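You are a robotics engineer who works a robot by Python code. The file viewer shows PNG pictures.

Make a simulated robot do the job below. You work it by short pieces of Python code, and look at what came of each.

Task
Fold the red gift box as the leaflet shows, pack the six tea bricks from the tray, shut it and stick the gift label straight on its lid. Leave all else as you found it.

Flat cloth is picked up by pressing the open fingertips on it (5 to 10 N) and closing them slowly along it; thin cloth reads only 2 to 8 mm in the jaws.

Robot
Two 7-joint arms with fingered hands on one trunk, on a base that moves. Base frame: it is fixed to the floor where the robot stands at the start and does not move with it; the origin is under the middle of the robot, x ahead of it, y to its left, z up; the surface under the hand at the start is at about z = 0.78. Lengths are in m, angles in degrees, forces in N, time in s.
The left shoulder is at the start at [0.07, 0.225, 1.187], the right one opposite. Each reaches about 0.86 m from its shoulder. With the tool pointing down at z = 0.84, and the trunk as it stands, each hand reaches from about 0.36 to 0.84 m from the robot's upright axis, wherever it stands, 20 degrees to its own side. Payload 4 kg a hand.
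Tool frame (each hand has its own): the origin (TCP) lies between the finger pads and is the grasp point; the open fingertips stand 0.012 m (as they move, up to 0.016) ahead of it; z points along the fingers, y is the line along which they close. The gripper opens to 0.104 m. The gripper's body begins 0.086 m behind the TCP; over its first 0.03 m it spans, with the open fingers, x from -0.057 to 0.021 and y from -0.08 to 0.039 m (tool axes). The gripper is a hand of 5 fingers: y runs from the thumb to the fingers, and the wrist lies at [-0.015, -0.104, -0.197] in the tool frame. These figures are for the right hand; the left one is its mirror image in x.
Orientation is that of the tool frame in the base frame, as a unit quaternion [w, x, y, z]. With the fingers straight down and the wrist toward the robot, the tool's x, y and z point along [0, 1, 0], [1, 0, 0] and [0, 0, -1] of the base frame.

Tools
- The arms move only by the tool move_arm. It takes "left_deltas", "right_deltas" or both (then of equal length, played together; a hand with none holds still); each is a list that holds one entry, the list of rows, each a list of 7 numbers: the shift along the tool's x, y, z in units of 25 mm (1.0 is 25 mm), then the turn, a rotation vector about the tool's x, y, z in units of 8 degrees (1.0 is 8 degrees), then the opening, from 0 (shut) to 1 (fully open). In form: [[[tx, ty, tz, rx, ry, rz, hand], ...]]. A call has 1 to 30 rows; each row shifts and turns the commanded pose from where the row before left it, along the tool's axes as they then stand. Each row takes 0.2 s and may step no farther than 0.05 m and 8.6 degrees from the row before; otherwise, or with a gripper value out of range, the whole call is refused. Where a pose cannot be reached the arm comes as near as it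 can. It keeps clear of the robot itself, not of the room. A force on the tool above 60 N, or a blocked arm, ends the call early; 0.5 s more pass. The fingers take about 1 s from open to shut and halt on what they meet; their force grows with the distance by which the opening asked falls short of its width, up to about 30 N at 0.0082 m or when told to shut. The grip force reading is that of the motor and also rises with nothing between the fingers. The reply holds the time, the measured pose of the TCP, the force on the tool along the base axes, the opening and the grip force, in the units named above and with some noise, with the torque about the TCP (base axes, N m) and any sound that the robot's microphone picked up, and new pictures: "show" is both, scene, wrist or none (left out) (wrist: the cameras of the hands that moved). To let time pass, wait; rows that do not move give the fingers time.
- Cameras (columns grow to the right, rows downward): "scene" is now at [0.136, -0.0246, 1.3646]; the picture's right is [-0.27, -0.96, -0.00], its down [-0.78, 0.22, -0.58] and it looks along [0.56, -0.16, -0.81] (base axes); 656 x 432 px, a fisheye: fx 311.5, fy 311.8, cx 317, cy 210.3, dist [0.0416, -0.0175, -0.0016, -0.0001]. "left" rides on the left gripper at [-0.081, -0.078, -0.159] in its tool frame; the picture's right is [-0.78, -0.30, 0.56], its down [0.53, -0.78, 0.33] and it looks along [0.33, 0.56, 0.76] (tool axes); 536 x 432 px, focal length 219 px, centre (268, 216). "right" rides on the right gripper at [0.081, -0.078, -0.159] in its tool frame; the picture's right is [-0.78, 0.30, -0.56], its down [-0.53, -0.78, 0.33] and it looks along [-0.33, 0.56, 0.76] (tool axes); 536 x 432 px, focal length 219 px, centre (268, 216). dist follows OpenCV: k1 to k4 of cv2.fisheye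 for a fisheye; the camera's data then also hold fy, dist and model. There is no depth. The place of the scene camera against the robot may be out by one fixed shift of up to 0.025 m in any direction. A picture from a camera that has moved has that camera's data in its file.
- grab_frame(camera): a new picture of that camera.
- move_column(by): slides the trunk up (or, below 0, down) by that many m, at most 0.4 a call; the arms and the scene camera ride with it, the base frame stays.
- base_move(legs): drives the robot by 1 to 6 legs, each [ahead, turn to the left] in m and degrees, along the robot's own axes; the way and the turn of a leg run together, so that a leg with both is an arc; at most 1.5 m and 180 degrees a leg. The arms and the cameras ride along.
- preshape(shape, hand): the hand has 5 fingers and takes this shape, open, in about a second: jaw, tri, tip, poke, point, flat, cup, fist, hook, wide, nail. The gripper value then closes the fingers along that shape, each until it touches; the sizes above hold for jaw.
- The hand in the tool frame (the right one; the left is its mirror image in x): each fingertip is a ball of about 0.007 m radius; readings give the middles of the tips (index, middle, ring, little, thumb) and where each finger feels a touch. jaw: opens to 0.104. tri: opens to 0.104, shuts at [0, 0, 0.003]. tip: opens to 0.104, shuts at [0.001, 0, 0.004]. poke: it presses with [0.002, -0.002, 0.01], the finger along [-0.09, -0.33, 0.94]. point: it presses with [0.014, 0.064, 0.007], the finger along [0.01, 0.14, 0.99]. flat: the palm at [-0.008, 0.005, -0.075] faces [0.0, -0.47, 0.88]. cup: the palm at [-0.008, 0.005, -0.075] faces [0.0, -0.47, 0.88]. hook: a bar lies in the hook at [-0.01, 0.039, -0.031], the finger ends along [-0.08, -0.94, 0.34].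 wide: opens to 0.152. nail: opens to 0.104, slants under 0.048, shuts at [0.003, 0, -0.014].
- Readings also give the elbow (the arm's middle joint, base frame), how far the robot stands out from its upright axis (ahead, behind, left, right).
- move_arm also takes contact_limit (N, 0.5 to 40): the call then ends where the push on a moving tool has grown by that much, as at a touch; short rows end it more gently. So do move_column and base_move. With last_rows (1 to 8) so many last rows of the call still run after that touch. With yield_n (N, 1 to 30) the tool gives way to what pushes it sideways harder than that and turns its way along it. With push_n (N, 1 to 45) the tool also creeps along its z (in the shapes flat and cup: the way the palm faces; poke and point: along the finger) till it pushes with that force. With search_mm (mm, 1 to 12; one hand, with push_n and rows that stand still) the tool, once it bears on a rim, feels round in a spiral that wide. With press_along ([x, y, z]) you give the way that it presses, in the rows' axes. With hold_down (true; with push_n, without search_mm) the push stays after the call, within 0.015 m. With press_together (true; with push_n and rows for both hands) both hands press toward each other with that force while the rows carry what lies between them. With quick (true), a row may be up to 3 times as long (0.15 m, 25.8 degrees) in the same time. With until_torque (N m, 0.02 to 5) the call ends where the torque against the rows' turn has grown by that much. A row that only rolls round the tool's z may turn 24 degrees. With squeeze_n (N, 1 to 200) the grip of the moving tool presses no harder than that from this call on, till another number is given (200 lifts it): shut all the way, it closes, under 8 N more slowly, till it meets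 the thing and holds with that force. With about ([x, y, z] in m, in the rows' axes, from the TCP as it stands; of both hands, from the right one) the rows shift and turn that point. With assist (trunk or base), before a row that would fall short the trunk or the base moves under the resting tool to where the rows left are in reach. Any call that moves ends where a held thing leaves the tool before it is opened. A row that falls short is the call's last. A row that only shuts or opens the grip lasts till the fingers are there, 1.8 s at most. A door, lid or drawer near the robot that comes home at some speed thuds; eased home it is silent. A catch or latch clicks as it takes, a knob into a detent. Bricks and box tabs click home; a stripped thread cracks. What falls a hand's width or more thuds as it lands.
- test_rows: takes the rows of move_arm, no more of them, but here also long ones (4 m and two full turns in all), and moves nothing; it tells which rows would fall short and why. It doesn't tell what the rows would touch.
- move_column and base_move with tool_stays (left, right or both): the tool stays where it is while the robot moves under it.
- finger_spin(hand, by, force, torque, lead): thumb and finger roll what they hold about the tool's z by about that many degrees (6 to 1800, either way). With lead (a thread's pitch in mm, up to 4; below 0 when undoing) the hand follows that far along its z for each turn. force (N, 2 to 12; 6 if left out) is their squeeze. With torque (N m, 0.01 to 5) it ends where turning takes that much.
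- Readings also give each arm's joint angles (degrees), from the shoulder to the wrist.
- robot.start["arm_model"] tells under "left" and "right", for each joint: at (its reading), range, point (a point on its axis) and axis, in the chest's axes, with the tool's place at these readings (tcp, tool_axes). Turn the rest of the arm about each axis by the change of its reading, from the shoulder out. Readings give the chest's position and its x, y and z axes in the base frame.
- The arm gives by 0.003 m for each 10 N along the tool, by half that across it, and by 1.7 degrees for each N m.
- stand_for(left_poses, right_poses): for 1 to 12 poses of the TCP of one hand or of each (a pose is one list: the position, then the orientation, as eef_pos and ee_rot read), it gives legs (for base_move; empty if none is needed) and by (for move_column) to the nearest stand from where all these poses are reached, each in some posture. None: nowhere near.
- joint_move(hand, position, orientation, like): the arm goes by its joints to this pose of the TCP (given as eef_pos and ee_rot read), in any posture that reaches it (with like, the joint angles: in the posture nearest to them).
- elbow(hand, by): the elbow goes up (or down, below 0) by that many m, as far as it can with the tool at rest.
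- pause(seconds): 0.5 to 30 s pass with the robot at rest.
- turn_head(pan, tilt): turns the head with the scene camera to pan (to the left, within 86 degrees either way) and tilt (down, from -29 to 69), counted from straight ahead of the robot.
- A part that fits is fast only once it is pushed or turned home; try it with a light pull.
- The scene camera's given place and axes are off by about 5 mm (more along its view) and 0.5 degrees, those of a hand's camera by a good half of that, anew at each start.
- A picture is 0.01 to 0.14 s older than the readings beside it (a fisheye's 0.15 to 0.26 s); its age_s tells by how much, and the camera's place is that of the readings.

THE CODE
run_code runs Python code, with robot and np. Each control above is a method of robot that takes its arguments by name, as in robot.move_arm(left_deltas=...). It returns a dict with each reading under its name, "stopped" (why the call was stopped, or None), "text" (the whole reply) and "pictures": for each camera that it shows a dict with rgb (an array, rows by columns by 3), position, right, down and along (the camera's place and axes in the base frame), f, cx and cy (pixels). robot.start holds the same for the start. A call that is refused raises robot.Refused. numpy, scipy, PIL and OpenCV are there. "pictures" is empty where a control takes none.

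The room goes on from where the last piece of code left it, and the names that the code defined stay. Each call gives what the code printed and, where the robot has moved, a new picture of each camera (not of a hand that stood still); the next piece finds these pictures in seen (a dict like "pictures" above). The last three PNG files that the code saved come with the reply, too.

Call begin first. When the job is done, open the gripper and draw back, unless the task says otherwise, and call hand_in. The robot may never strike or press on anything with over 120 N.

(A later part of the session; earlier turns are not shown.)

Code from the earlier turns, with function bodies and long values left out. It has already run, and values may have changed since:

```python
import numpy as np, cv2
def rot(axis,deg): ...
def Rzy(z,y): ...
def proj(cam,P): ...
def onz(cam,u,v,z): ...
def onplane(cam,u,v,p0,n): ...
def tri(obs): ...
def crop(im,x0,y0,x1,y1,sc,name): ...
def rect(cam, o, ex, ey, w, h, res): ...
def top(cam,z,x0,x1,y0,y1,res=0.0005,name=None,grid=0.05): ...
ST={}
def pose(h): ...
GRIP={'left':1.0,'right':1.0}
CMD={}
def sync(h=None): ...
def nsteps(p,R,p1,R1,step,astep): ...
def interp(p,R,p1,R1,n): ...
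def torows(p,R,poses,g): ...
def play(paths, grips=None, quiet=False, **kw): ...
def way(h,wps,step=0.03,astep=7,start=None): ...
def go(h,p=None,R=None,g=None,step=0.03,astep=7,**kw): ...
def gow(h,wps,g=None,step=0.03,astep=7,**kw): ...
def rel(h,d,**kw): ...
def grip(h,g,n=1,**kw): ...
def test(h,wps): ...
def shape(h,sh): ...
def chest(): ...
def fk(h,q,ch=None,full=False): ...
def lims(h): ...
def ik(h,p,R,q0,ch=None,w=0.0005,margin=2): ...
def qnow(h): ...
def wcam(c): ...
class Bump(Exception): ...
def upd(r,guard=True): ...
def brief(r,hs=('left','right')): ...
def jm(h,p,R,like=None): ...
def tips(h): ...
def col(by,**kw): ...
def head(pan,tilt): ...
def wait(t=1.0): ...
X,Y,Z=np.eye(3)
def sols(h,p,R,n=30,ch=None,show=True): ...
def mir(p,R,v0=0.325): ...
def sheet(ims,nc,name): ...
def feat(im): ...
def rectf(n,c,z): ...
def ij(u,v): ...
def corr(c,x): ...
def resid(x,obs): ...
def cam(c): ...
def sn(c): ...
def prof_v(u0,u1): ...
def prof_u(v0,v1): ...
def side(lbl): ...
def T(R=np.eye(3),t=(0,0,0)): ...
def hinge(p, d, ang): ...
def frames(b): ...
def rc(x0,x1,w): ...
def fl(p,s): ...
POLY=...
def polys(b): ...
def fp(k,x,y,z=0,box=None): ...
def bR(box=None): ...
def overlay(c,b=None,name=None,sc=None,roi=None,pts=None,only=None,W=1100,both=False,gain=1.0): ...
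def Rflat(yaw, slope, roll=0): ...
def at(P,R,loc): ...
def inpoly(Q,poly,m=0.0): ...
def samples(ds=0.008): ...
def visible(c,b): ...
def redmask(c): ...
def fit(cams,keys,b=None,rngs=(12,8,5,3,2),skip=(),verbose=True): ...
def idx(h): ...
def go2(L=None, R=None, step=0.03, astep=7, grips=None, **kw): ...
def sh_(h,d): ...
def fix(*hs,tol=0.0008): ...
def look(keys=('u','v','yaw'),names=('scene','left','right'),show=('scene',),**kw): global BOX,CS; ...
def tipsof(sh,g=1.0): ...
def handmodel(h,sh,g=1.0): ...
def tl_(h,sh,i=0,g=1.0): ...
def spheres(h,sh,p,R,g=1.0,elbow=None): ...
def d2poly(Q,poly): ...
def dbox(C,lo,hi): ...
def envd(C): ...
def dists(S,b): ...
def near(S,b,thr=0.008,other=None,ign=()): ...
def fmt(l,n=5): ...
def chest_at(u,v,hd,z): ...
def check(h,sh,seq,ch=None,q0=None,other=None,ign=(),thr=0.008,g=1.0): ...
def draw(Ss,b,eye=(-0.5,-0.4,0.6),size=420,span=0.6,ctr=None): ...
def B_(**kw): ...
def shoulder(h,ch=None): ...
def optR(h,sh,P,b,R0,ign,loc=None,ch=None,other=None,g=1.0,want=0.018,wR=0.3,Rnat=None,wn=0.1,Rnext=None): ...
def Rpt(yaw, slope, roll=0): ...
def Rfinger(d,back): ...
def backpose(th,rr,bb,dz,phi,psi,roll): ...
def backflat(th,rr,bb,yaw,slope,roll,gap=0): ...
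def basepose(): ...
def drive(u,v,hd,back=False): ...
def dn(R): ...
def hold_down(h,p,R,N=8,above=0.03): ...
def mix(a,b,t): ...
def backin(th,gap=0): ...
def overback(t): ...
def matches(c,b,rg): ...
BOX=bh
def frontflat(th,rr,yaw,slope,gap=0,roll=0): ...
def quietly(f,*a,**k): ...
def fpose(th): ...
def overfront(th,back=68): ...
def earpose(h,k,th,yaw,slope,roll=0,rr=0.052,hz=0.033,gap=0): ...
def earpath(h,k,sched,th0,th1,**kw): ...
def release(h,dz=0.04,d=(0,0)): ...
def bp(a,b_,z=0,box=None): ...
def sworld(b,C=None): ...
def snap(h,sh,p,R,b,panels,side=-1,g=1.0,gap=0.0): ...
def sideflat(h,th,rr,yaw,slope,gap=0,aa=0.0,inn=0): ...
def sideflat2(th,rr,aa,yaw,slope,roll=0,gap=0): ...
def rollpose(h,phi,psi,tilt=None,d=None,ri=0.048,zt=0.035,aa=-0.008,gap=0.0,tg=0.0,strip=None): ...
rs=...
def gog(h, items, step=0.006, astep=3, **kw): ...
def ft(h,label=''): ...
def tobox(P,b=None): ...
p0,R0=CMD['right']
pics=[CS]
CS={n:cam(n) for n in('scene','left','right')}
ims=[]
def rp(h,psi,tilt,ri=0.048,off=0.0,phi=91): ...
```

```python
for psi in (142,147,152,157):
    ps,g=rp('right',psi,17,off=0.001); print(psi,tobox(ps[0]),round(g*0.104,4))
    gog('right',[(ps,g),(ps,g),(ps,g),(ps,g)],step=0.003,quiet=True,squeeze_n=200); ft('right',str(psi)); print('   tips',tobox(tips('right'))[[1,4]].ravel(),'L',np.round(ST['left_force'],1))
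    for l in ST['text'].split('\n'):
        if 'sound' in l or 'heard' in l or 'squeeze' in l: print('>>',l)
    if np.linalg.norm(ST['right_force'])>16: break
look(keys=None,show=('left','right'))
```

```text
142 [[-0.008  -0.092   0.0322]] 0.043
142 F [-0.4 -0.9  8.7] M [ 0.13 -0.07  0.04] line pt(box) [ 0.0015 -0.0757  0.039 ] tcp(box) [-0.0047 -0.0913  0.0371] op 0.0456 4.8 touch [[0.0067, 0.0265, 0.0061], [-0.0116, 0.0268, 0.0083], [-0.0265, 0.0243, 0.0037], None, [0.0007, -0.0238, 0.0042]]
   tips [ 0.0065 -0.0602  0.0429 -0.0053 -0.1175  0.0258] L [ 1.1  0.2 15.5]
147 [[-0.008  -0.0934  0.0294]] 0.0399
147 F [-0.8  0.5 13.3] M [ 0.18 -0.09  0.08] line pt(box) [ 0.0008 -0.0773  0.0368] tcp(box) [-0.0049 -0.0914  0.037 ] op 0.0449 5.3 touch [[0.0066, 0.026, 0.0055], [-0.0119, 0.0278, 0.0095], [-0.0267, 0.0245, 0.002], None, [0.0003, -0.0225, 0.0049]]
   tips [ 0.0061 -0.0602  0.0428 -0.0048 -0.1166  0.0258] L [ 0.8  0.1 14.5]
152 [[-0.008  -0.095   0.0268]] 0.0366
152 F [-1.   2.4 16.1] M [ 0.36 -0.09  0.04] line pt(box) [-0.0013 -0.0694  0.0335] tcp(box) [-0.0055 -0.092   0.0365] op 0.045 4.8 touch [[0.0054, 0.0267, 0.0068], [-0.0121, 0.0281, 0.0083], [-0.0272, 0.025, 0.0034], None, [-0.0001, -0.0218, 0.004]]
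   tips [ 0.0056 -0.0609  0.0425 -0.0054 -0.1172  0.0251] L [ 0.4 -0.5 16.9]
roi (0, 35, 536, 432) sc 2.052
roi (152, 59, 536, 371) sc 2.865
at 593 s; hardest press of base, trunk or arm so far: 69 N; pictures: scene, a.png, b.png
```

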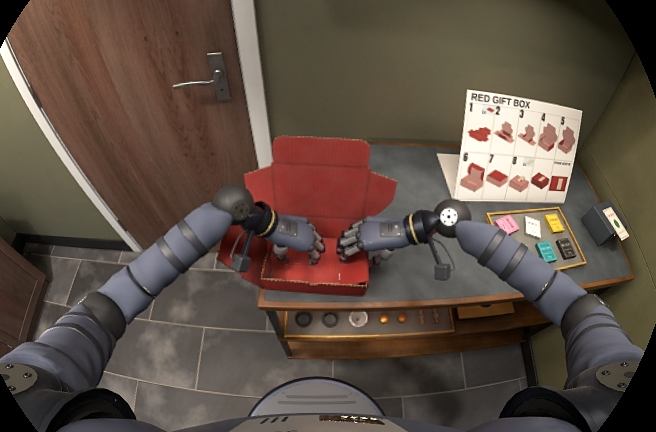

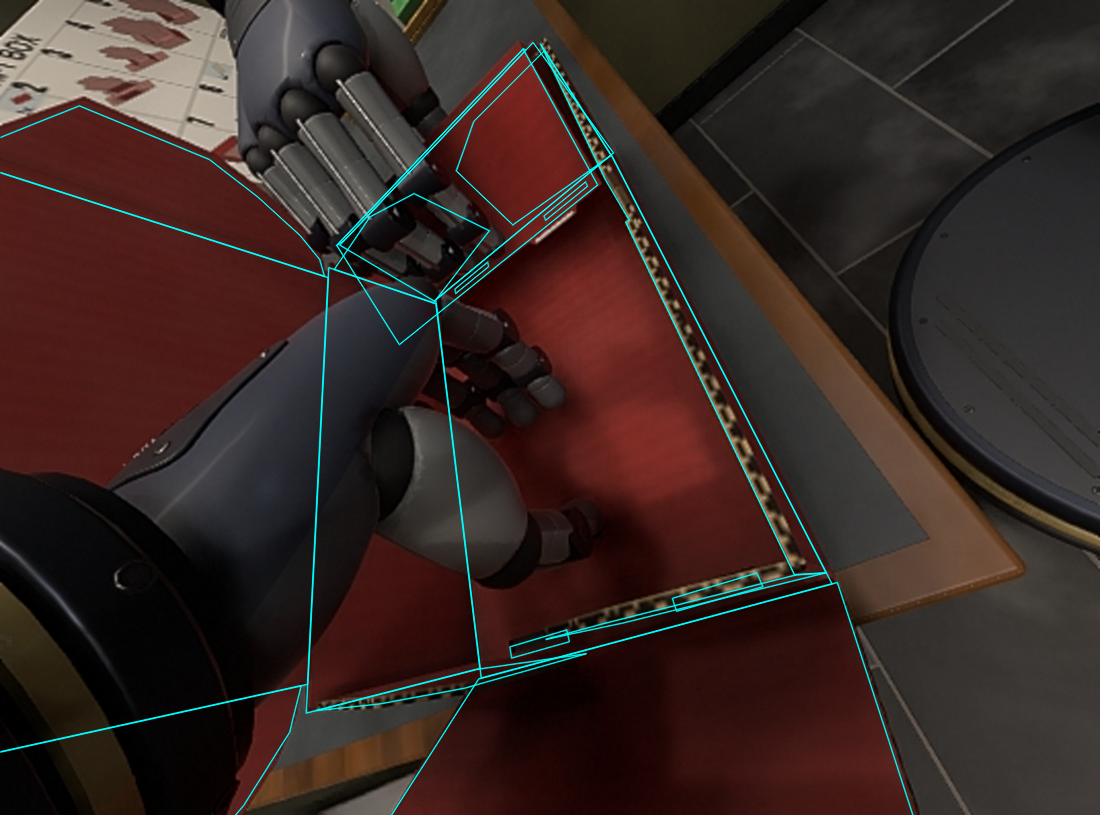

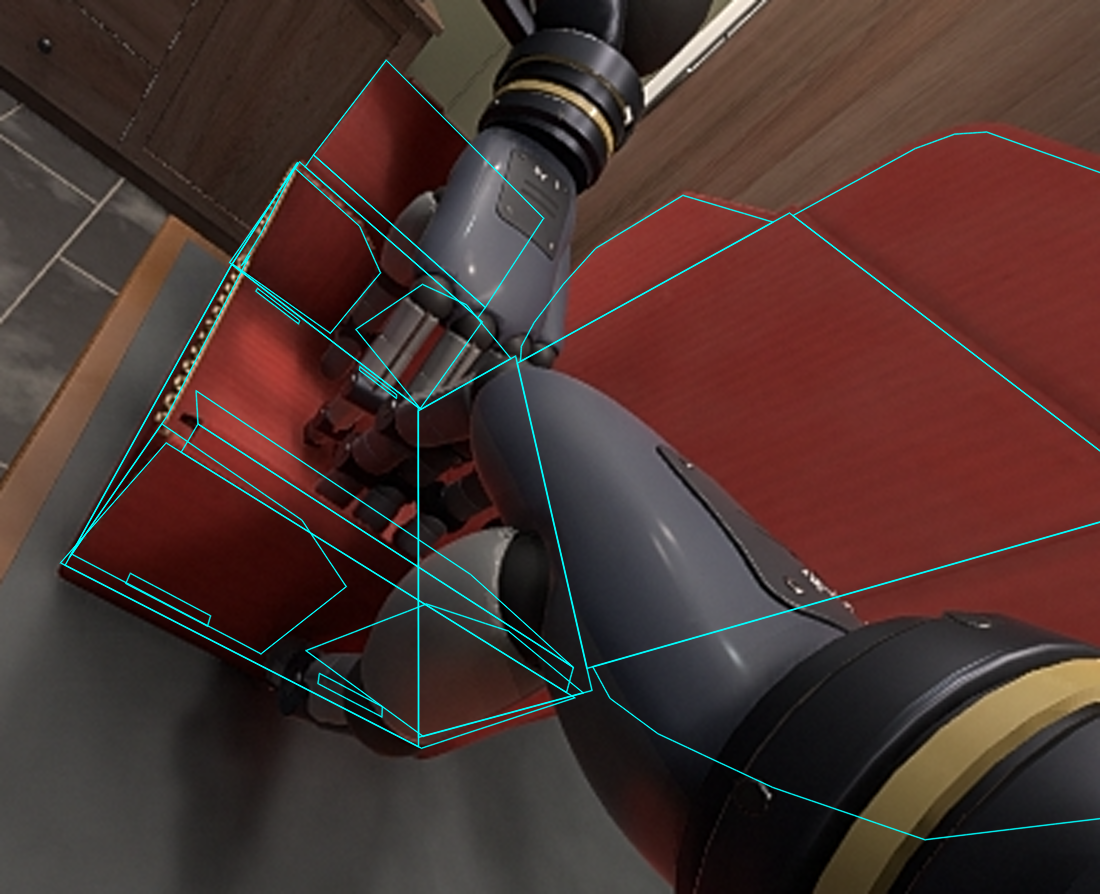

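```python
SL=spheres('left','jaw',*pose('left'),0.4)
for psi,t in ((105,10),(110,5),(120,0),(120,5),(135,0),(135,6),(150,0),(150,8),(170,5)):
    ps,g=rp('right',psi,t,off=0.0); b=B_(sideR=91,innR=psi); S=spheres('right','jaw',*ps,g)
    q,e,a=ik('right',*ps,qnow('right'))
    print(psi,t,'thumb',tobox(ps[0]+ps[1]@tl_('right','jaw',4,g)),'ik',round(e),np.round(q),fmt(near(S,b,0.012,SL,ign=(('innR',''),('sideR','thumb3'),('ear','thumb3'))),4))
b2=fit(list(CS.values()),['u','v','yaw','front','back','sideR','innR'],B_(innR=133),rngs=(5,3,2))
overlay(CS['right'],b2,roi=(160,170,300,310),both=True,W=700,gain=1.6,name='a.png',only=('side','strip','inn','front','base'))
overlay(CS['left'],b2,roi=(200,40,320,160),both=True,W=700,gain=1.6,name='b.png',only=('side','strip','inn','front','base'))
```

```text
105 10 thumb [[-0.008  -0.1182  0.0565]] ik 0 [ 37.  44. -56. 104. -94.  55. 133.] stripR/thumb3:7
110 5 thumb [[-0.008  -0.1181  0.0579]] ik 0 [ 39.  42. -58. 104. -99.  59. 138.] stripR/thumb3:6
120 0 thumb [[-0.008  -0.118   0.0549]] ik 0 [  42.   40.  -60.  104. -104.   62.  143.] stripR/thumb3:7 OTHER/middle2:11 OTHER/middle3:11 sideR/thumb2:12
120 5 thumb [[-0.008  -0.1181  0.0494]] ik 0 [ 39.  42. -58. 104. -99.  58. 137.] stripR/thumb3:10
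135 0 thumb [[-0.008  -0.118   0.0428]] ik 0 [  40.   40.  -59.  103. -104.   62.  141.] sideR/thumb2:11 earFR/thumb2:11 stripR/thumb2:12 stripR/thumb3:12
135 6 thumb [[-0.008  -0.1181  0.0367]] ik 0 [ 37.  42. -58. 102. -98.  57. 134.] earFR/thumb2:12
150 0 thumb [[-0.008  -0.118   0.0326]] ik 0 [  39.   40.  -60.  102. -104.   61.  140.] earFR/thumb2:10 sideR/thumb2:11
150 8 thumb [[-0.008  -0.1181  0.0256]] ik 0 [ 35.  43. -57. 100. -95.  54. 130.] 
170 5 thumb [[-0.008  -0.1181  0.0199]] ik 0 [ 36.  43. -58. 100. -98.  56. 132.] 
fit {'u': 0.4979, 'v': 0.5054, 'yaw': -4.5, 'front': 88.4, 'back': 79.5, 'sideR': 86.3, 'innR': 130.3} n 771 med px 0.55
roi (160, 170, 300, 310) sc 5.000
roi (200, 40, 320, 160) sc 5.833
at 593 s; hardest press of base, trunk or arm so far: 69 N; pictures: a.png, b.png
```

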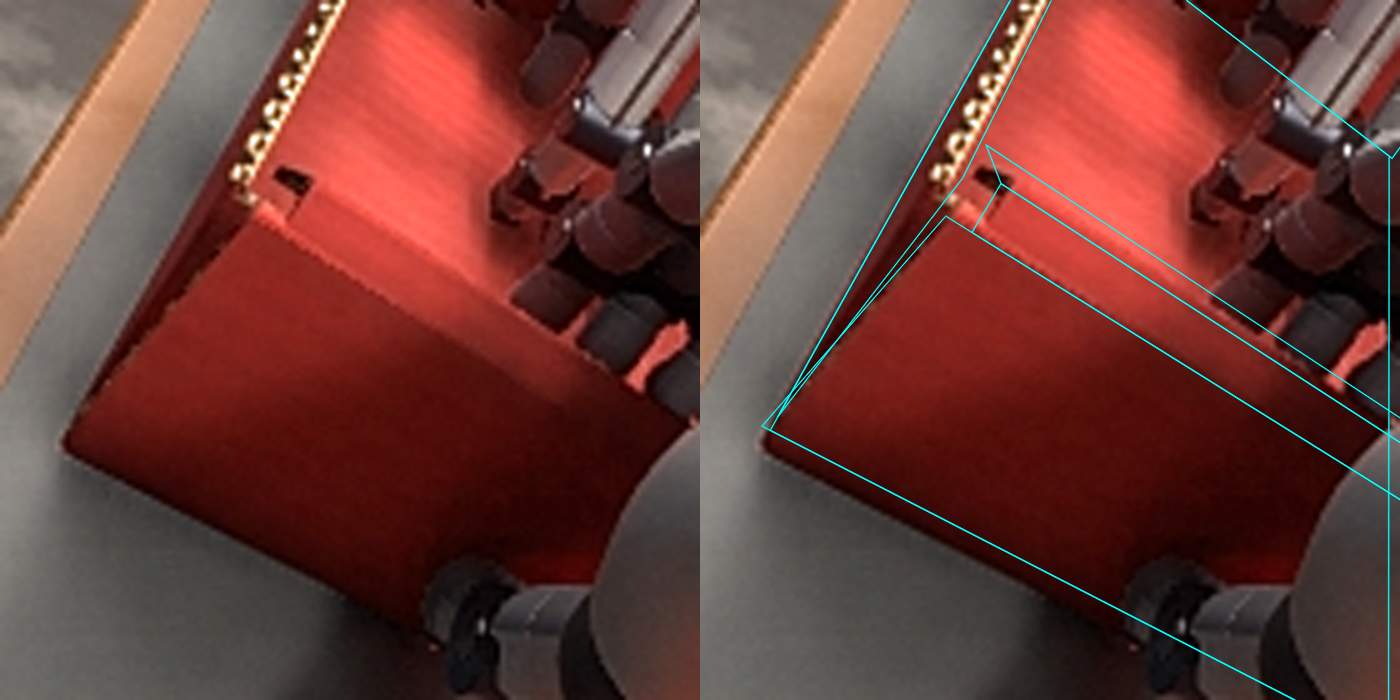

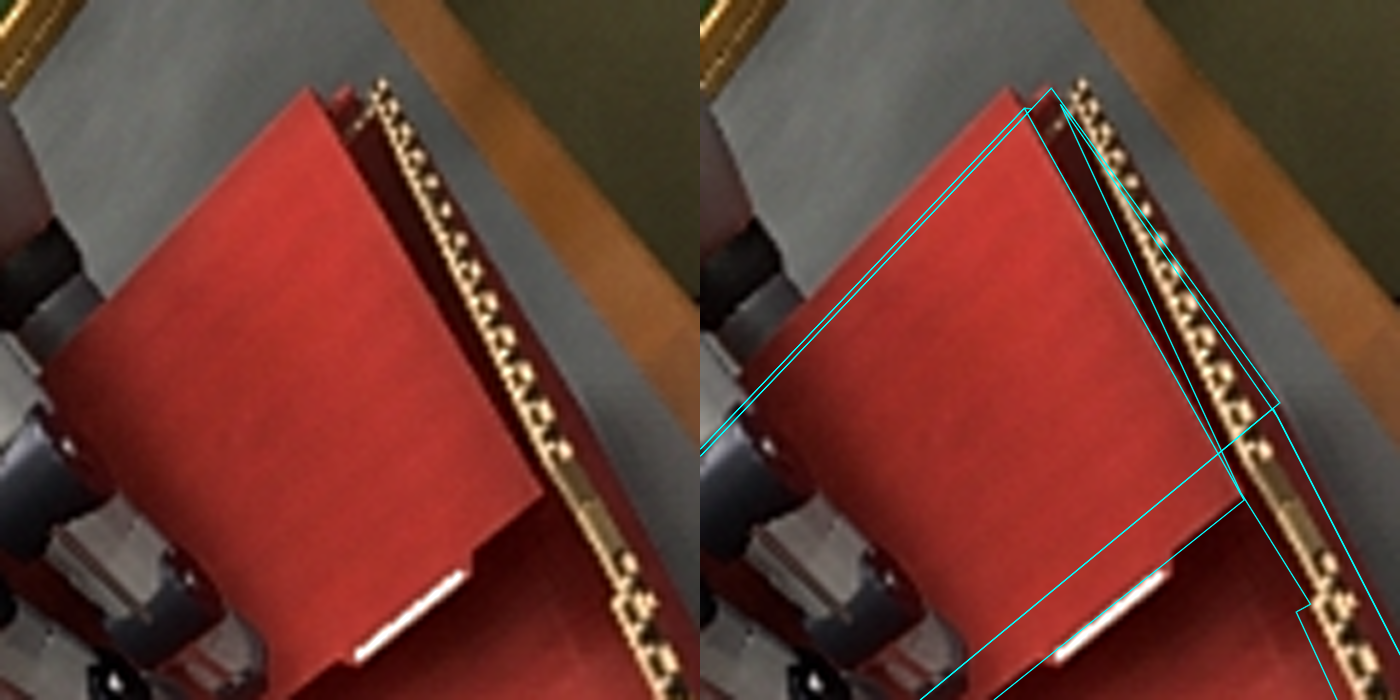

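```python
BOX.update({k:b2[k] for k in('u','v','yaw','front','back')})
def stepto(h,ps,g,label='',n=4,**kw):
    gog(h,[(ps,g)]*n,step=0.004,astep=3,quiet=True,**kw); ft(h,label); print('   tips',tobox(tips(h))[[1,4]].ravel(),'other',np.round(ST[('left' if h=='right' else 'right')+'_force'],1))
    known=('t:','left_','right_','trunk travel','robot x','stands out','chest ','head pan','right joints allow','left joints allow','hardest press','stops so far')
    for l in ST['text'].split('\n'):
        if l.strip() and not l.startswith(known): print('>>',l)
gog('right',[rp('right',137,17,off=0.003),rp('right',120,15,off=0.003),rp('right',105,10,off=0.003)],step=0.004)
inw=bR()@Y
for d in (0.0,0.002,0.004,0.006):
    (p,R),g=rp('right',105,10,off=0.002); stepto('right',(p+inw*d,R),g,'in %.3f'%d)
    if ST['right_force'][1]<-6: break
CS={n:cam(n) for n in('scene','left','right')}
b2=fit(list(CS.values()),['u','v','yaw','front','back','sideR','innR'],B_(innR=105),rngs=(5,3,2))
overlay(CS['right'],b2,roi=(150,190,370,400),both=True,W=700,gain=1.6,name='a.png',only=('side','strip','inn','front','base','back','earBR'))
overlay(CS['left'],b2,roi=(170,35,340,205),both=True,W=700,gain=1.6,name='b.png',only=('side','strip','inn','front','base'))
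```

```text
t=596.7 | R p=[0.4863 0.4185 0.8465] F=[-0.3 -1.6  2. ] op=0.0530 err=[ 3.1 -1.1  0.4] 0.6deg
   > left_touch: [[-0.0097, 0.029, 0.0111], -, -, -, [-0.0039, -0.0324, 0.0125]]
   > right_touch: [-, [-0.0115, 0.035, 0.0119], -, -, [-0.0004, -0.026, 0.0032]]
in 0.000 F [-0.4 -1.5  0.7] M [-0.04 -0.    0.01] line pt(box) [-0.0091 -0.096   0.0438] tcp(box) [-0.0047 -0.087   0.0651] op 0.0521 0.1 touch [None, None, None, None, [0.0004, -0.0267, 0.0034]]
   tips [ 0.0056 -0.0533  0.0677 -0.0054 -0.1191  0.0562] other [ 0.6  1.4 15.5]
in 0.002 F [-0.4 -2.9 -1.1] M [0.06 0.02 0.01] line pt(box) [-0.0063 -0.091   0.0829] tcp(box) [-0.0056 -0.0847  0.0662] op 0.053 0.1 touch [None, [-0.0109, 0.0338, 0.0119], None, None, [0.0008, -0.0276, 0.003]]
   tips [ 0.0048 -0.0501  0.0681 -0.0056 -0.1177  0.058 ] other [-1.   0.4 16.3]
in 0.004 F [-0.4 -6.  -0.3] M [-0.02  0.01  0.02] line pt(box) [-0.009  -0.0841  0.0616] tcp(box) [-0.0058 -0.0843  0.0658] op 0.0526 0.0 touch [None, [-0.011, 0.0324, 0.0119], None, None, [-0.0001, -0.0282, 0.0046]]
   tips [ 0.0045 -0.0497  0.0677 -0.0054 -0.1181  0.0574] other [-0.7  1.6 16.3]
in 0.006 F [-0.8 -8.   0.1] M [-0.07 -0.02  0.  ] line pt(box) [-0.0052 -0.0828  0.0569] tcp(box) [-0.0052 -0.0827  0.0651] op 0.0525 0.1 touch [None, None, None, None, [0.0001, -0.0289, 0.0033]]
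   tips [ 0.0051 -0.0481  0.0669 -0.0047 -0.1165  0.0567] other [-0.2  1.1 15.6]
fit {'u': 0.4976, 'v': 0.5056, 'yaw': -4.3, 'front': 88.3, 'back': 79.5, 'sideR': 88.3, 'innR': 107.7} n 796 med px 0.69
roi (150, 190, 370, 400) sc 3.182
roi (170, 35, 340, 205) sc 4.118
at 602 s; hardest press of base, trunk or arm so far: 69 N; pictures: scene, right, a.png, b.png
```

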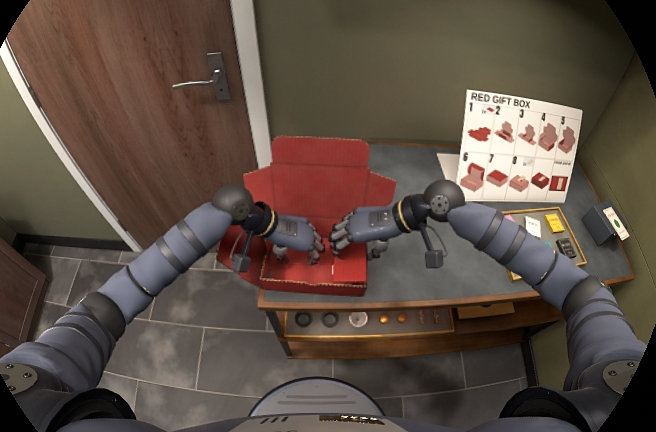

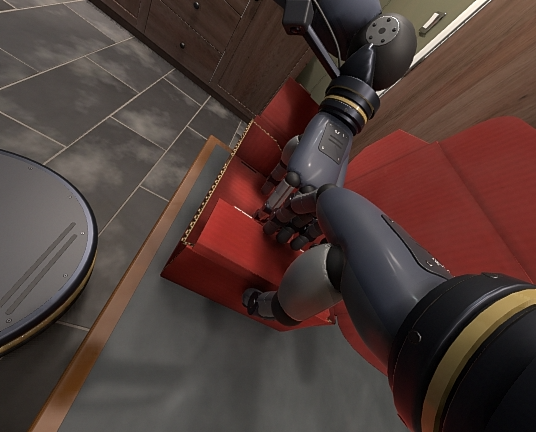

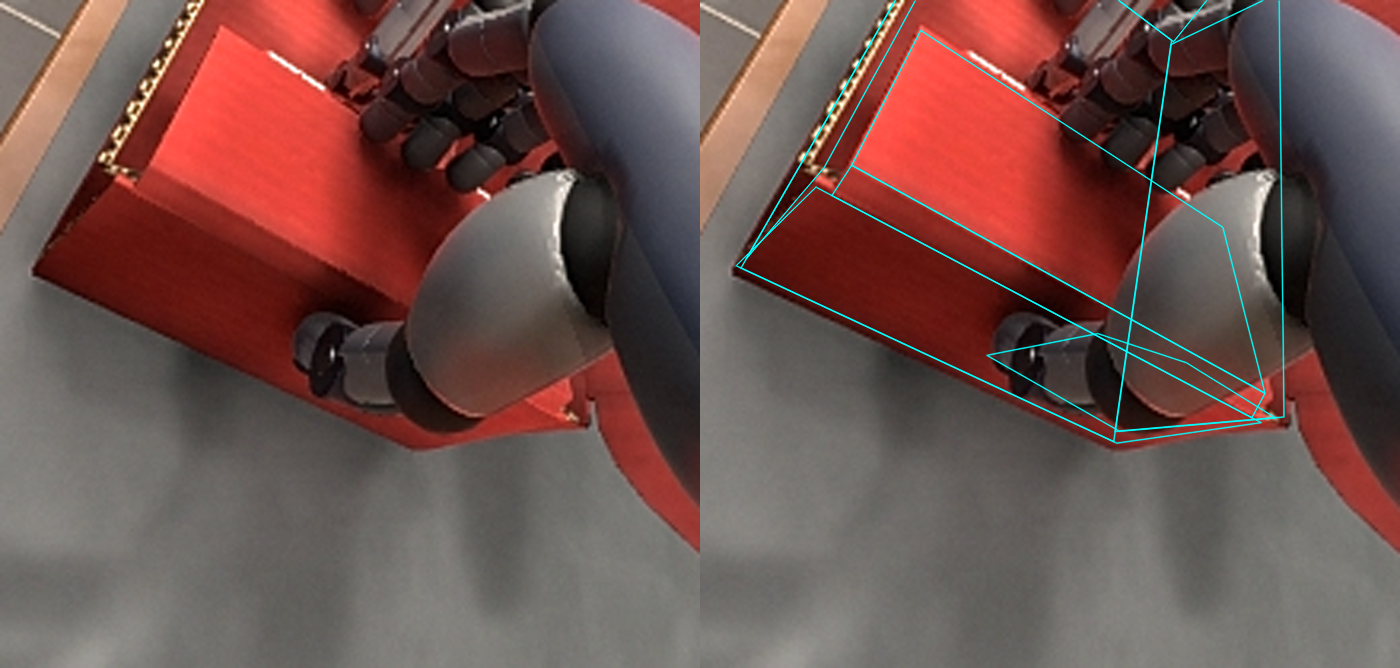

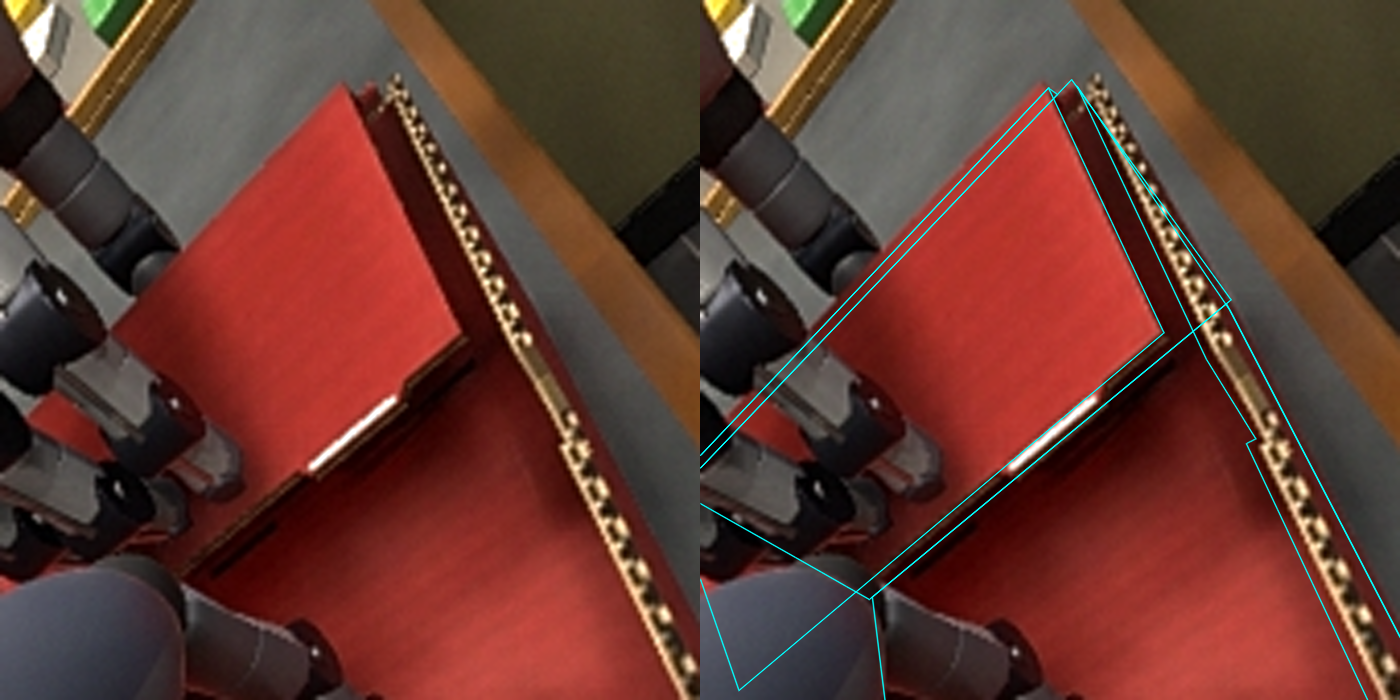

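```python
for psi,t in ((115,7),(123,4),(130,2),(137,0),(144,0),(151,0)):
    (p,R),g=rp('right',psi,t,off=0.0015,ri=0.05); stepto('right',(p+inw*0.003,R),g,'psi %d'%psi)
    if ST['right_force'][2]>12: break
CS={n:cam(n) for n in('scene','left','right')}
b2=fit(list(CS.values()),['u','v','yaw','front','back','sideR','innR'],B_(innR=psi-8,sideR=89),rngs=(5,3,2))
overlay(CS['right'],b2,roi=(150,190,370,400),both=True,W=700,gain=1.6,name='a.png',only=('side','strip','inn','front','base','back','earBR'))
overlay(CS['left'],b2,roi=(170,35,340,205),both=True,W=700,gain=1.6,name='b.png',only=('side','strip','inn','front','base'))
```

```text
psi 115 F [-1.8 -6.8  4.7] M [-0.09 -0.   -0.02] line pt(box) [-0.0012 -0.09    0.0518] tcp(box) [-0.0038 -0.0836  0.0605] op 0.0507 0.0 touch [None, [-0.0144, 0.0327, 0.012], None, None, [-0.0001, -0.0251, 0.0042]]
   tips [ 0.0064 -0.0489  0.0603 -0.0044 -0.1139  0.0543] other [ 0.1  2.3 15.4]
psi 123 F [-1.9 -6.2  6.8] M [ 0.05  0.   -0.01] line pt(box) [-0.005  -0.081   0.0601] tcp(box) [-0.0052 -0.0847  0.0566] op 0.0489 0.0 touch [None, [-0.0124, 0.0313, 0.012], None, None, [0.0002, -0.0248, 0.0033]]
   tips [ 0.006  -0.0527  0.0547 -0.0058 -0.1153  0.0518] other [ 0.7  3.1 16.6]
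psi 130 F [ 0.5 -2.6  1.6] M [0.   0.   0.02] line pt(box) [-0.011  -0.0844  0.0478] tcp(box) [-0.0056 -0.083   0.0478] op 0.0482 0.0 touch [None, [-0.0144, 0.0303, 0.0121], None, None, [-0.0001, -0.0259, 0.0039]]
   tips [ 0.0061 -0.0525  0.0468 -0.0058 -0.1149  0.0439] other [-0.4  2.2 16.6]
psi 137 F [-0.1 -1.2  2.1] M [ 0.   -0.01  0.01] line pt(box) [-0.0044 -0.0849  0.0438] tcp(box) [-0.0058 -0.0861  0.0431] op 0.046 3.2 touch [[0.0061, 0.0251, 0.0082], None, None, None, [0.0002, -0.0243, 0.0036]]
   tips [ 0.0058 -0.0556  0.0409 -0.0054 -0.1167  0.0401] other [ 0.2  1.4 16.8]
psi 144 F [-0.1 -1.4  4.7] M [ 0.02 -0.03  0.04] line pt(box) [-0.0018 -0.0827  0.0407] tcp(box) [-0.0045 -0.0864  0.0397] op 0.0406 1.0 touch [[0.0056, 0.0224, 0.0075], None, [-0.03, 0.021, 0.0071], None, [-0.0002, -0.023, 0.0026]]
   tips [ 0.0065 -0.0599  0.0368 -0.0052 -0.1161  0.0371] other [ 0.9  2.7 16.8]
psi 151 F [-0.7 -2.8  7.1] M [-0.   -0.02  0.  ] line pt(box) [-0.0029 -0.0896  0.036 ] tcp(box) [-0.0056 -0.0893  0.0359] op 0.038 8.5 touch [[0.0057, 0.0209, 0.007], [-0.014, 0.0234, 0.0109], None, None, [-0.0004, -0.0205, 0.0029]]
   tips [ 0.0049 -0.0631  0.0327 -0.0063 -0.1155  0.0329] other [ 0.6  1.2 15.1]
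fit {'u': 0.4982, 'v': 0.5058, 'yaw': -4.3, 'front': 87.4, 'back': 80.8, 'sideR': 87.3, 'innR': 144.5} n 744 med px 0.75
roi (150, 190, 370, 400) sc 3.182
roi (170, 35, 340, 205) sc 4.118
at 611 s; hardest press of base, trunk or arm so far: 69 N; pictures: scene, right, a.png, b.png
```

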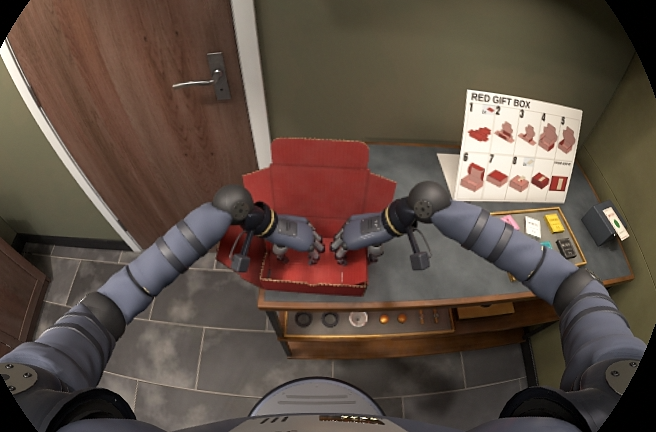

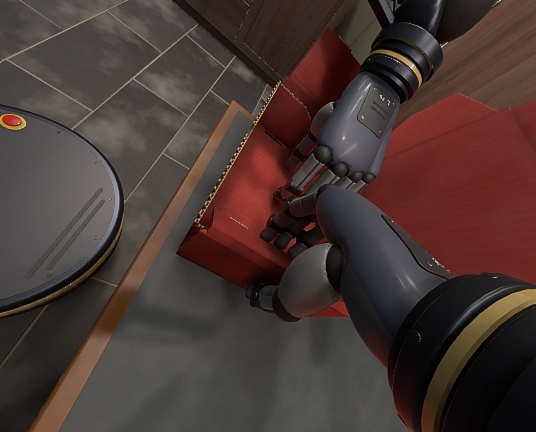

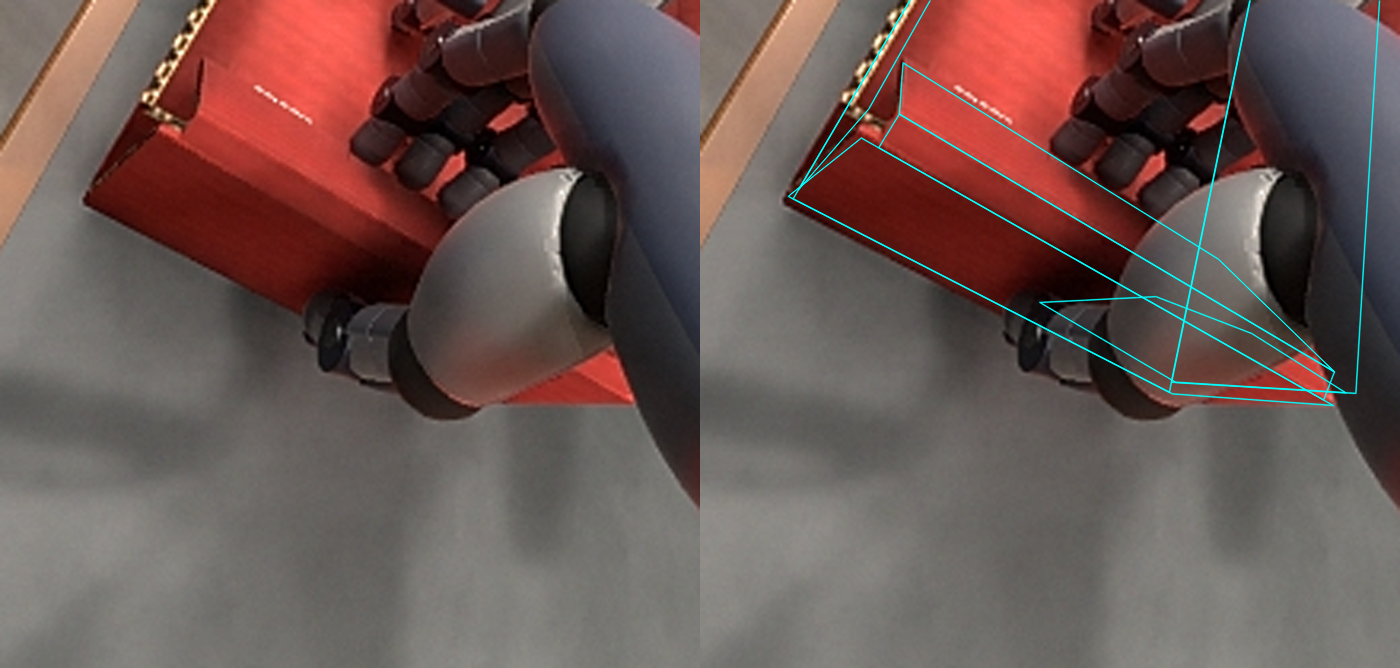

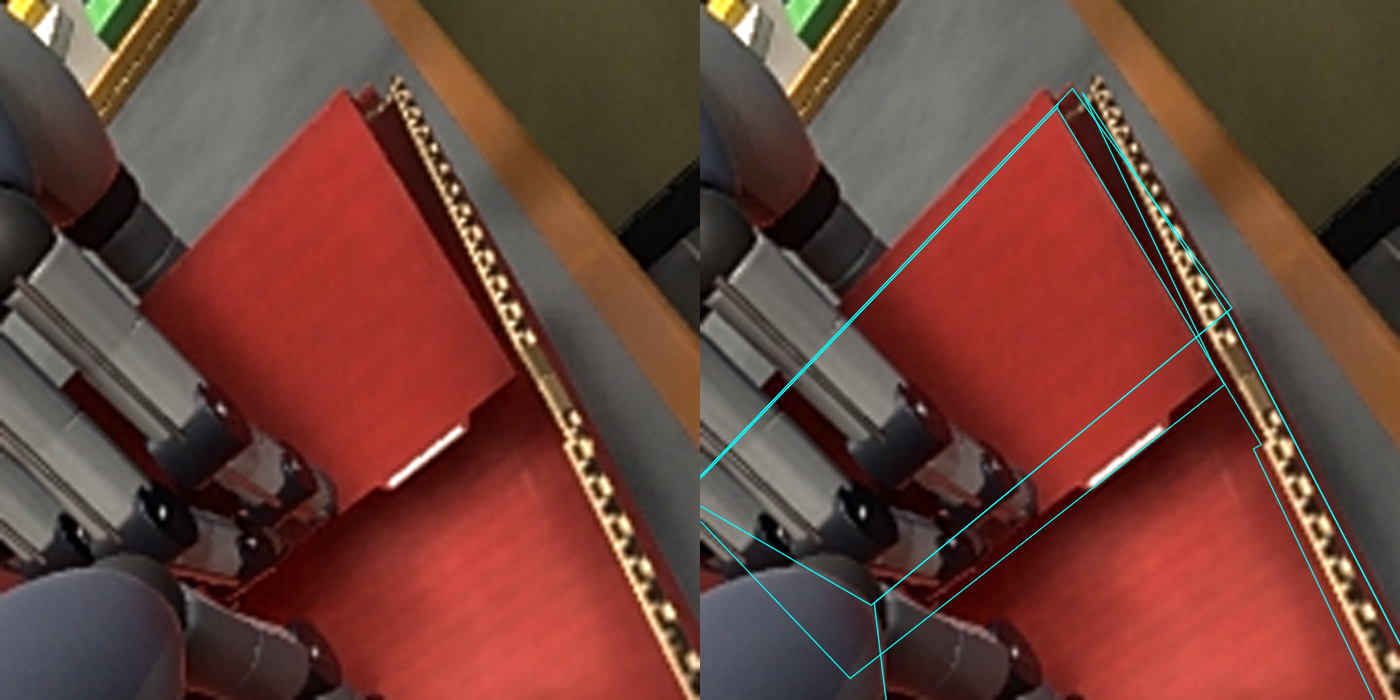

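```python
for psi,t in ((157,0),(163,0),(169,0),(175,0)):
    (p,R),g=rp('right',psi,t,off=0.0,ri=0.046); stepto('right',(p+inw*0.001,R),g,'psi %d g %.4f'%(psi,g*0.104))
    if ST['right_force'][2]>15: break
def chk(psi):
    global CS,b2
    CS={n:cam(n) for n in('scene','left','right')}
    b2=fit(list(CS.values()),['u','v','yaw','front','back','sideR','innR'],B_(innR=psi,sideR=89,back=82),rngs=(5,3,2))
    overlay(CS['right'],b2,roi=(150,160,370,380),both=True,W=700,gain=1.6,name='a.png',only=('side','strip','inn','front','base','back','earBR'))
    overlay(CS['left'],b2,roi=(170,35,340,205),both=True,W=700,gain=1.6,name='b.png',only=('side','strip','inn','front','base'))
chk(155)
```

```text
psi 157 g 0.0292 F [-0.   0.9  6.7] M [ 0.16 -0.07  0.09] line pt(box) [ 0.0054 -0.067   0.0341] tcp(box) [-0.005  -0.0918  0.0373] op 0.0334 15.2 touch [[0.0061, 0.02, 0.0067], [-0.0129, 0.0232, 0.0112], [-0.0295, 0.0192, 0.0051], None, [-0.0005, -0.0196, 0.0027]]
   tips [ 0.0061 -0.0651  0.0336 -0.0051 -0.1164  0.034 ] other [ 1.2  1.9 14.6]
psi 163 g 0.0250 F [1.3 2.5 9.8] M [ 0.2  -0.06  0.19] line pt(box) [ 0.0037 -0.0762  0.0321] tcp(box) [-0.0054 -0.0935  0.0377] op 0.0309 20.2 touch [[0.0056, 0.0206, 0.0058], [-0.0153, 0.0235, 0.0114], [-0.0298, 0.0203, 0.0059], None, [0.0001, -0.0182, 0.0023]]
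   tips [ 0.0056 -0.0684  0.0343 -0.0053 -0.1151  0.0355] other [ 1.4  0.1 15.4]
psi 169 g 0.0205 F [ 1.4  4.7 12.2] M [ 0.29 -0.08  0.13] line pt(box) [ 0.003  -0.0749  0.0268] tcp(box) [-0.0047 -0.095   0.0353] op 0.0298 29.8 touch [[0.0064, 0.0202, 0.0066], [-0.0144, 0.0238, 0.011], [-0.0297, 0.0199, 0.0053], None, [-0.0005, -0.0171, 0.0019]]
   tips [ 0.0065 -0.0692  0.032  -0.0047 -0.1159  0.0328] other [ 0.7 -0.1 15.3]
psi 175 g 0.0159 F [ 1.1  7.8 15.1] M [ 0.28 -0.13  0.15] line pt(box) [ 0.0053 -0.0805  0.027 ] tcp(box) [-0.0046 -0.0955  0.0351] op 0.0302 30.1 touch [[0.0063, 0.0207, 0.0063], [-0.013, 0.0238, 0.0113], [-0.0287, 0.0198, 0.0047], None, [0.0, -0.0163, 0.0026]]
   tips [ 0.0066 -0.0697  0.0319 -0.0046 -0.1163  0.0325] other [ 0.7  0.4 17.5]
fit {'u': 0.4986, 'v': 0.5063, 'yaw': -4.2, 'front': 87.0, 'back': 81.3, 'sideR': 87.3, 'innR': 155.1} n 712 med px 0.62
roi (150, 160, 370, 380) sc 3.182
roi (170, 35, 340, 205) sc 4.118
at 615 s; hardest press of base, trunk or arm so far: 69 N; pictures: scene, right, a.png, b.png
```

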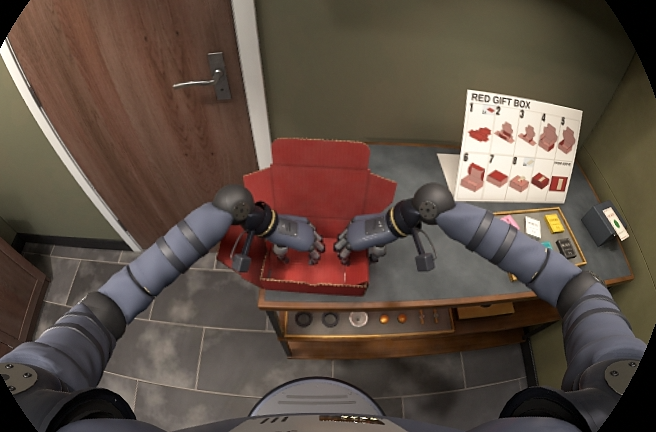

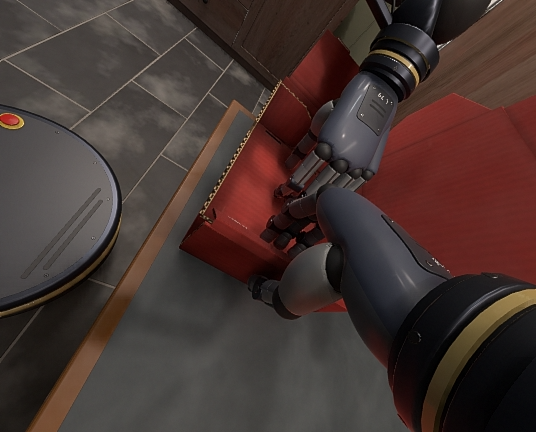

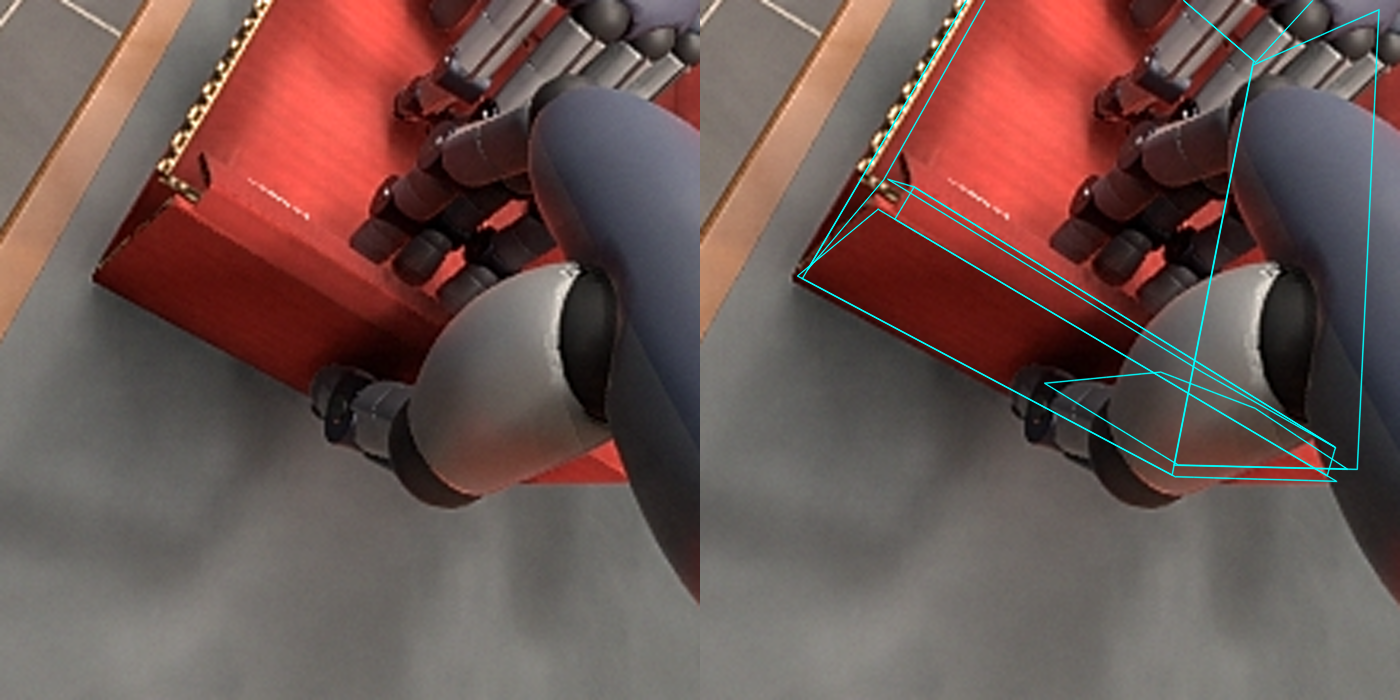

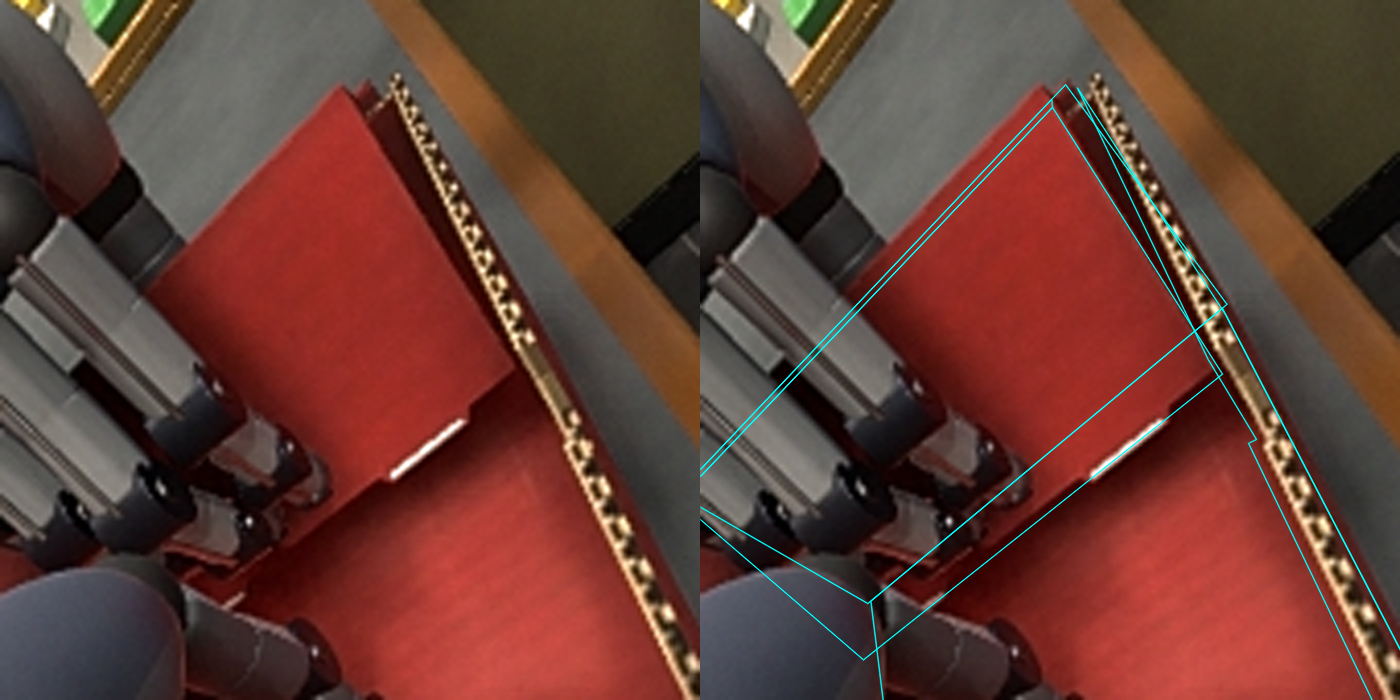

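```python
BOX.update({k:b2[k] for k in('u','v','yaw','front','back','sideR','innR')})
p,R=CMD['right']; pm=pose('right')[0]; stepto('right',(pm+[0,0.001,-0.001],R),0.265,'relax')
SR=spheres('right','jaw',*pose('right'),0.28,np.array(ST['right_elbow']))
def earpinch(back,x=0.048,y=0.045,roll=25,tilt=0,ear=None,yaw=0):
    b=B_(back=back); 
    if ear is not None: b['earBL']=ear
    P=fp('earBL',x,np.sign(POLY['earBL'][0][1])*y,0,b)
    R=bR()@rot(Z,yaw)@rot(Y,-roll)@rot(X,-tilt)@Rzy(-Z,-Y)
    return at(P,R,[0,0,0.003]),b
for roll in (15,25,35):
  for tilt in (0,10):
    for back,g in ((81,0.25),(90,0.03)):
        ps,b=earpinch(back,roll=roll,tilt=tilt); q,e,a=ik('left',*ps,qnow('left')); el=fk('left',q,None,True)[2][3]
        print(roll,tilt,back,'ik',round(e),np.round(q),fmt(near(spheres('left','jaw',*ps,g,el),b,0.01,SR,ign=(('earBL','thumb3'),('earBL','index3'),('earBL','middle3'))),5))
print(lims('left'))
```

```text
relax F [-2.1  0.6  5. ] M [0.13 0.   0.08] line pt(box) [-0.0072 -0.0653  0.0343] tcp(box) [-0.0062 -0.0934  0.0372] op 0.0316 15.3 touch [[0.005, 0.0192, 0.007], [-0.0153, 0.0222, 0.0097], [-0.0277, 0.0185, 0.0036], None, [0.0002, -0.018, 0.0036]]
   tips [ 0.0057 -0.0686  0.0349 -0.0066 -0.1161  0.0341] other [-0.   0.9 15.6]
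15 0 81 ik 0 [ 33.  37. -45. 100.  71. -66. -60.] sideL/thumb3:3 stripL/thumb3:3 stripL/thumb2:3 innL/thumb2:3 innL/thumb3:3
15 0 90 ik 0 [ 31.  37. -45. 101.  70. -65. -60.] earBL/ring3:-1 earBL/little3:1 wingL/little3:2 lid/little3:2 back/little3:2
15 10 81 ik 0 [ 28.  36. -38.  96.  82. -64. -73.] stripL/thumb2:-2 stripL/thumb3:-2 innL/thumb2:-1 innL/thumb3:-1 sideL/thumb3:-1
15 10 90 ik 0 [ 27.  37. -38.  97.  82. -63. -73.] earBL/ring3:-1 earBL/little3:0 wingL/little3:2 back/little3:3 lid/little3:3
25 0 81 ik 0 [ 28.  40. -45. 106.  64. -57. -62.] stripL/thumb2:2 stripL/thumb3:2 innL/thumb2:2 innL/thumb3:2 sideL/thumb3:3
25 0 90 ik 0 [ 27.  41. -45. 107.  63. -55. -61.] earBL/ring3:-1 earBL/little3:6 wingL/little3:7 lid/little3:7 sideL/thumb2:8
25 10 81 ik 0 [ 23.  39. -38. 102.  79. -55. -78.] stripL/thumb2:-3 stripL/thumb3:-3 innL/thumb2:-2 sideL/thumb2:-2 sideL/thumb3:-2
25 10 90 ik 0 [ 22.  40. -38. 102.  79. -54. -78.] earBL/ring3:-1 innL/thumb1:3 sideL/thumb2:4 sideL/thumb3:4 stripL/thumb2:4
35 0 81 ik 0 [ 23.  42. -45. 111.  56. -47. -63.] stripL/thumb2:1 stripL/thumb3:1 innL/thumb2:2 innL/thumb3:2 sideL/thumb3:2
35 0 90 ik 0 [ 22.  43. -46. 112.  55. -46. -63.] earBL/ring3:-0 sideL/thumb2:7 sideL/thumb3:7 stripL/thumb2:8 stripL/thumb3:9
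35 10 81 ik 0 [ 19.  42. -39. 106.  77. -45. -84.] stripL/thumb2:-3 stripL/thumb3:-3 sideL/thumb2:-3 sideL/thumb3:-3 innL/thumb2:-3
35 10 90 ik 0 [ 18.  43. -39. 106.  76. -44. -84.] earBL/ring3:-1 innL/thumb1:1 sideL/thumb2:3 sideL/thumb3:3 stripL/thumb2:3
(array([ -66.,  -23., -147.,    2., -164., -115., -172.]), array([170., 147., 147., 144., 164., 115., 172.]))
at 617 s; hardest press of base, trunk or arm so far: 69 N; pictures: scene
```

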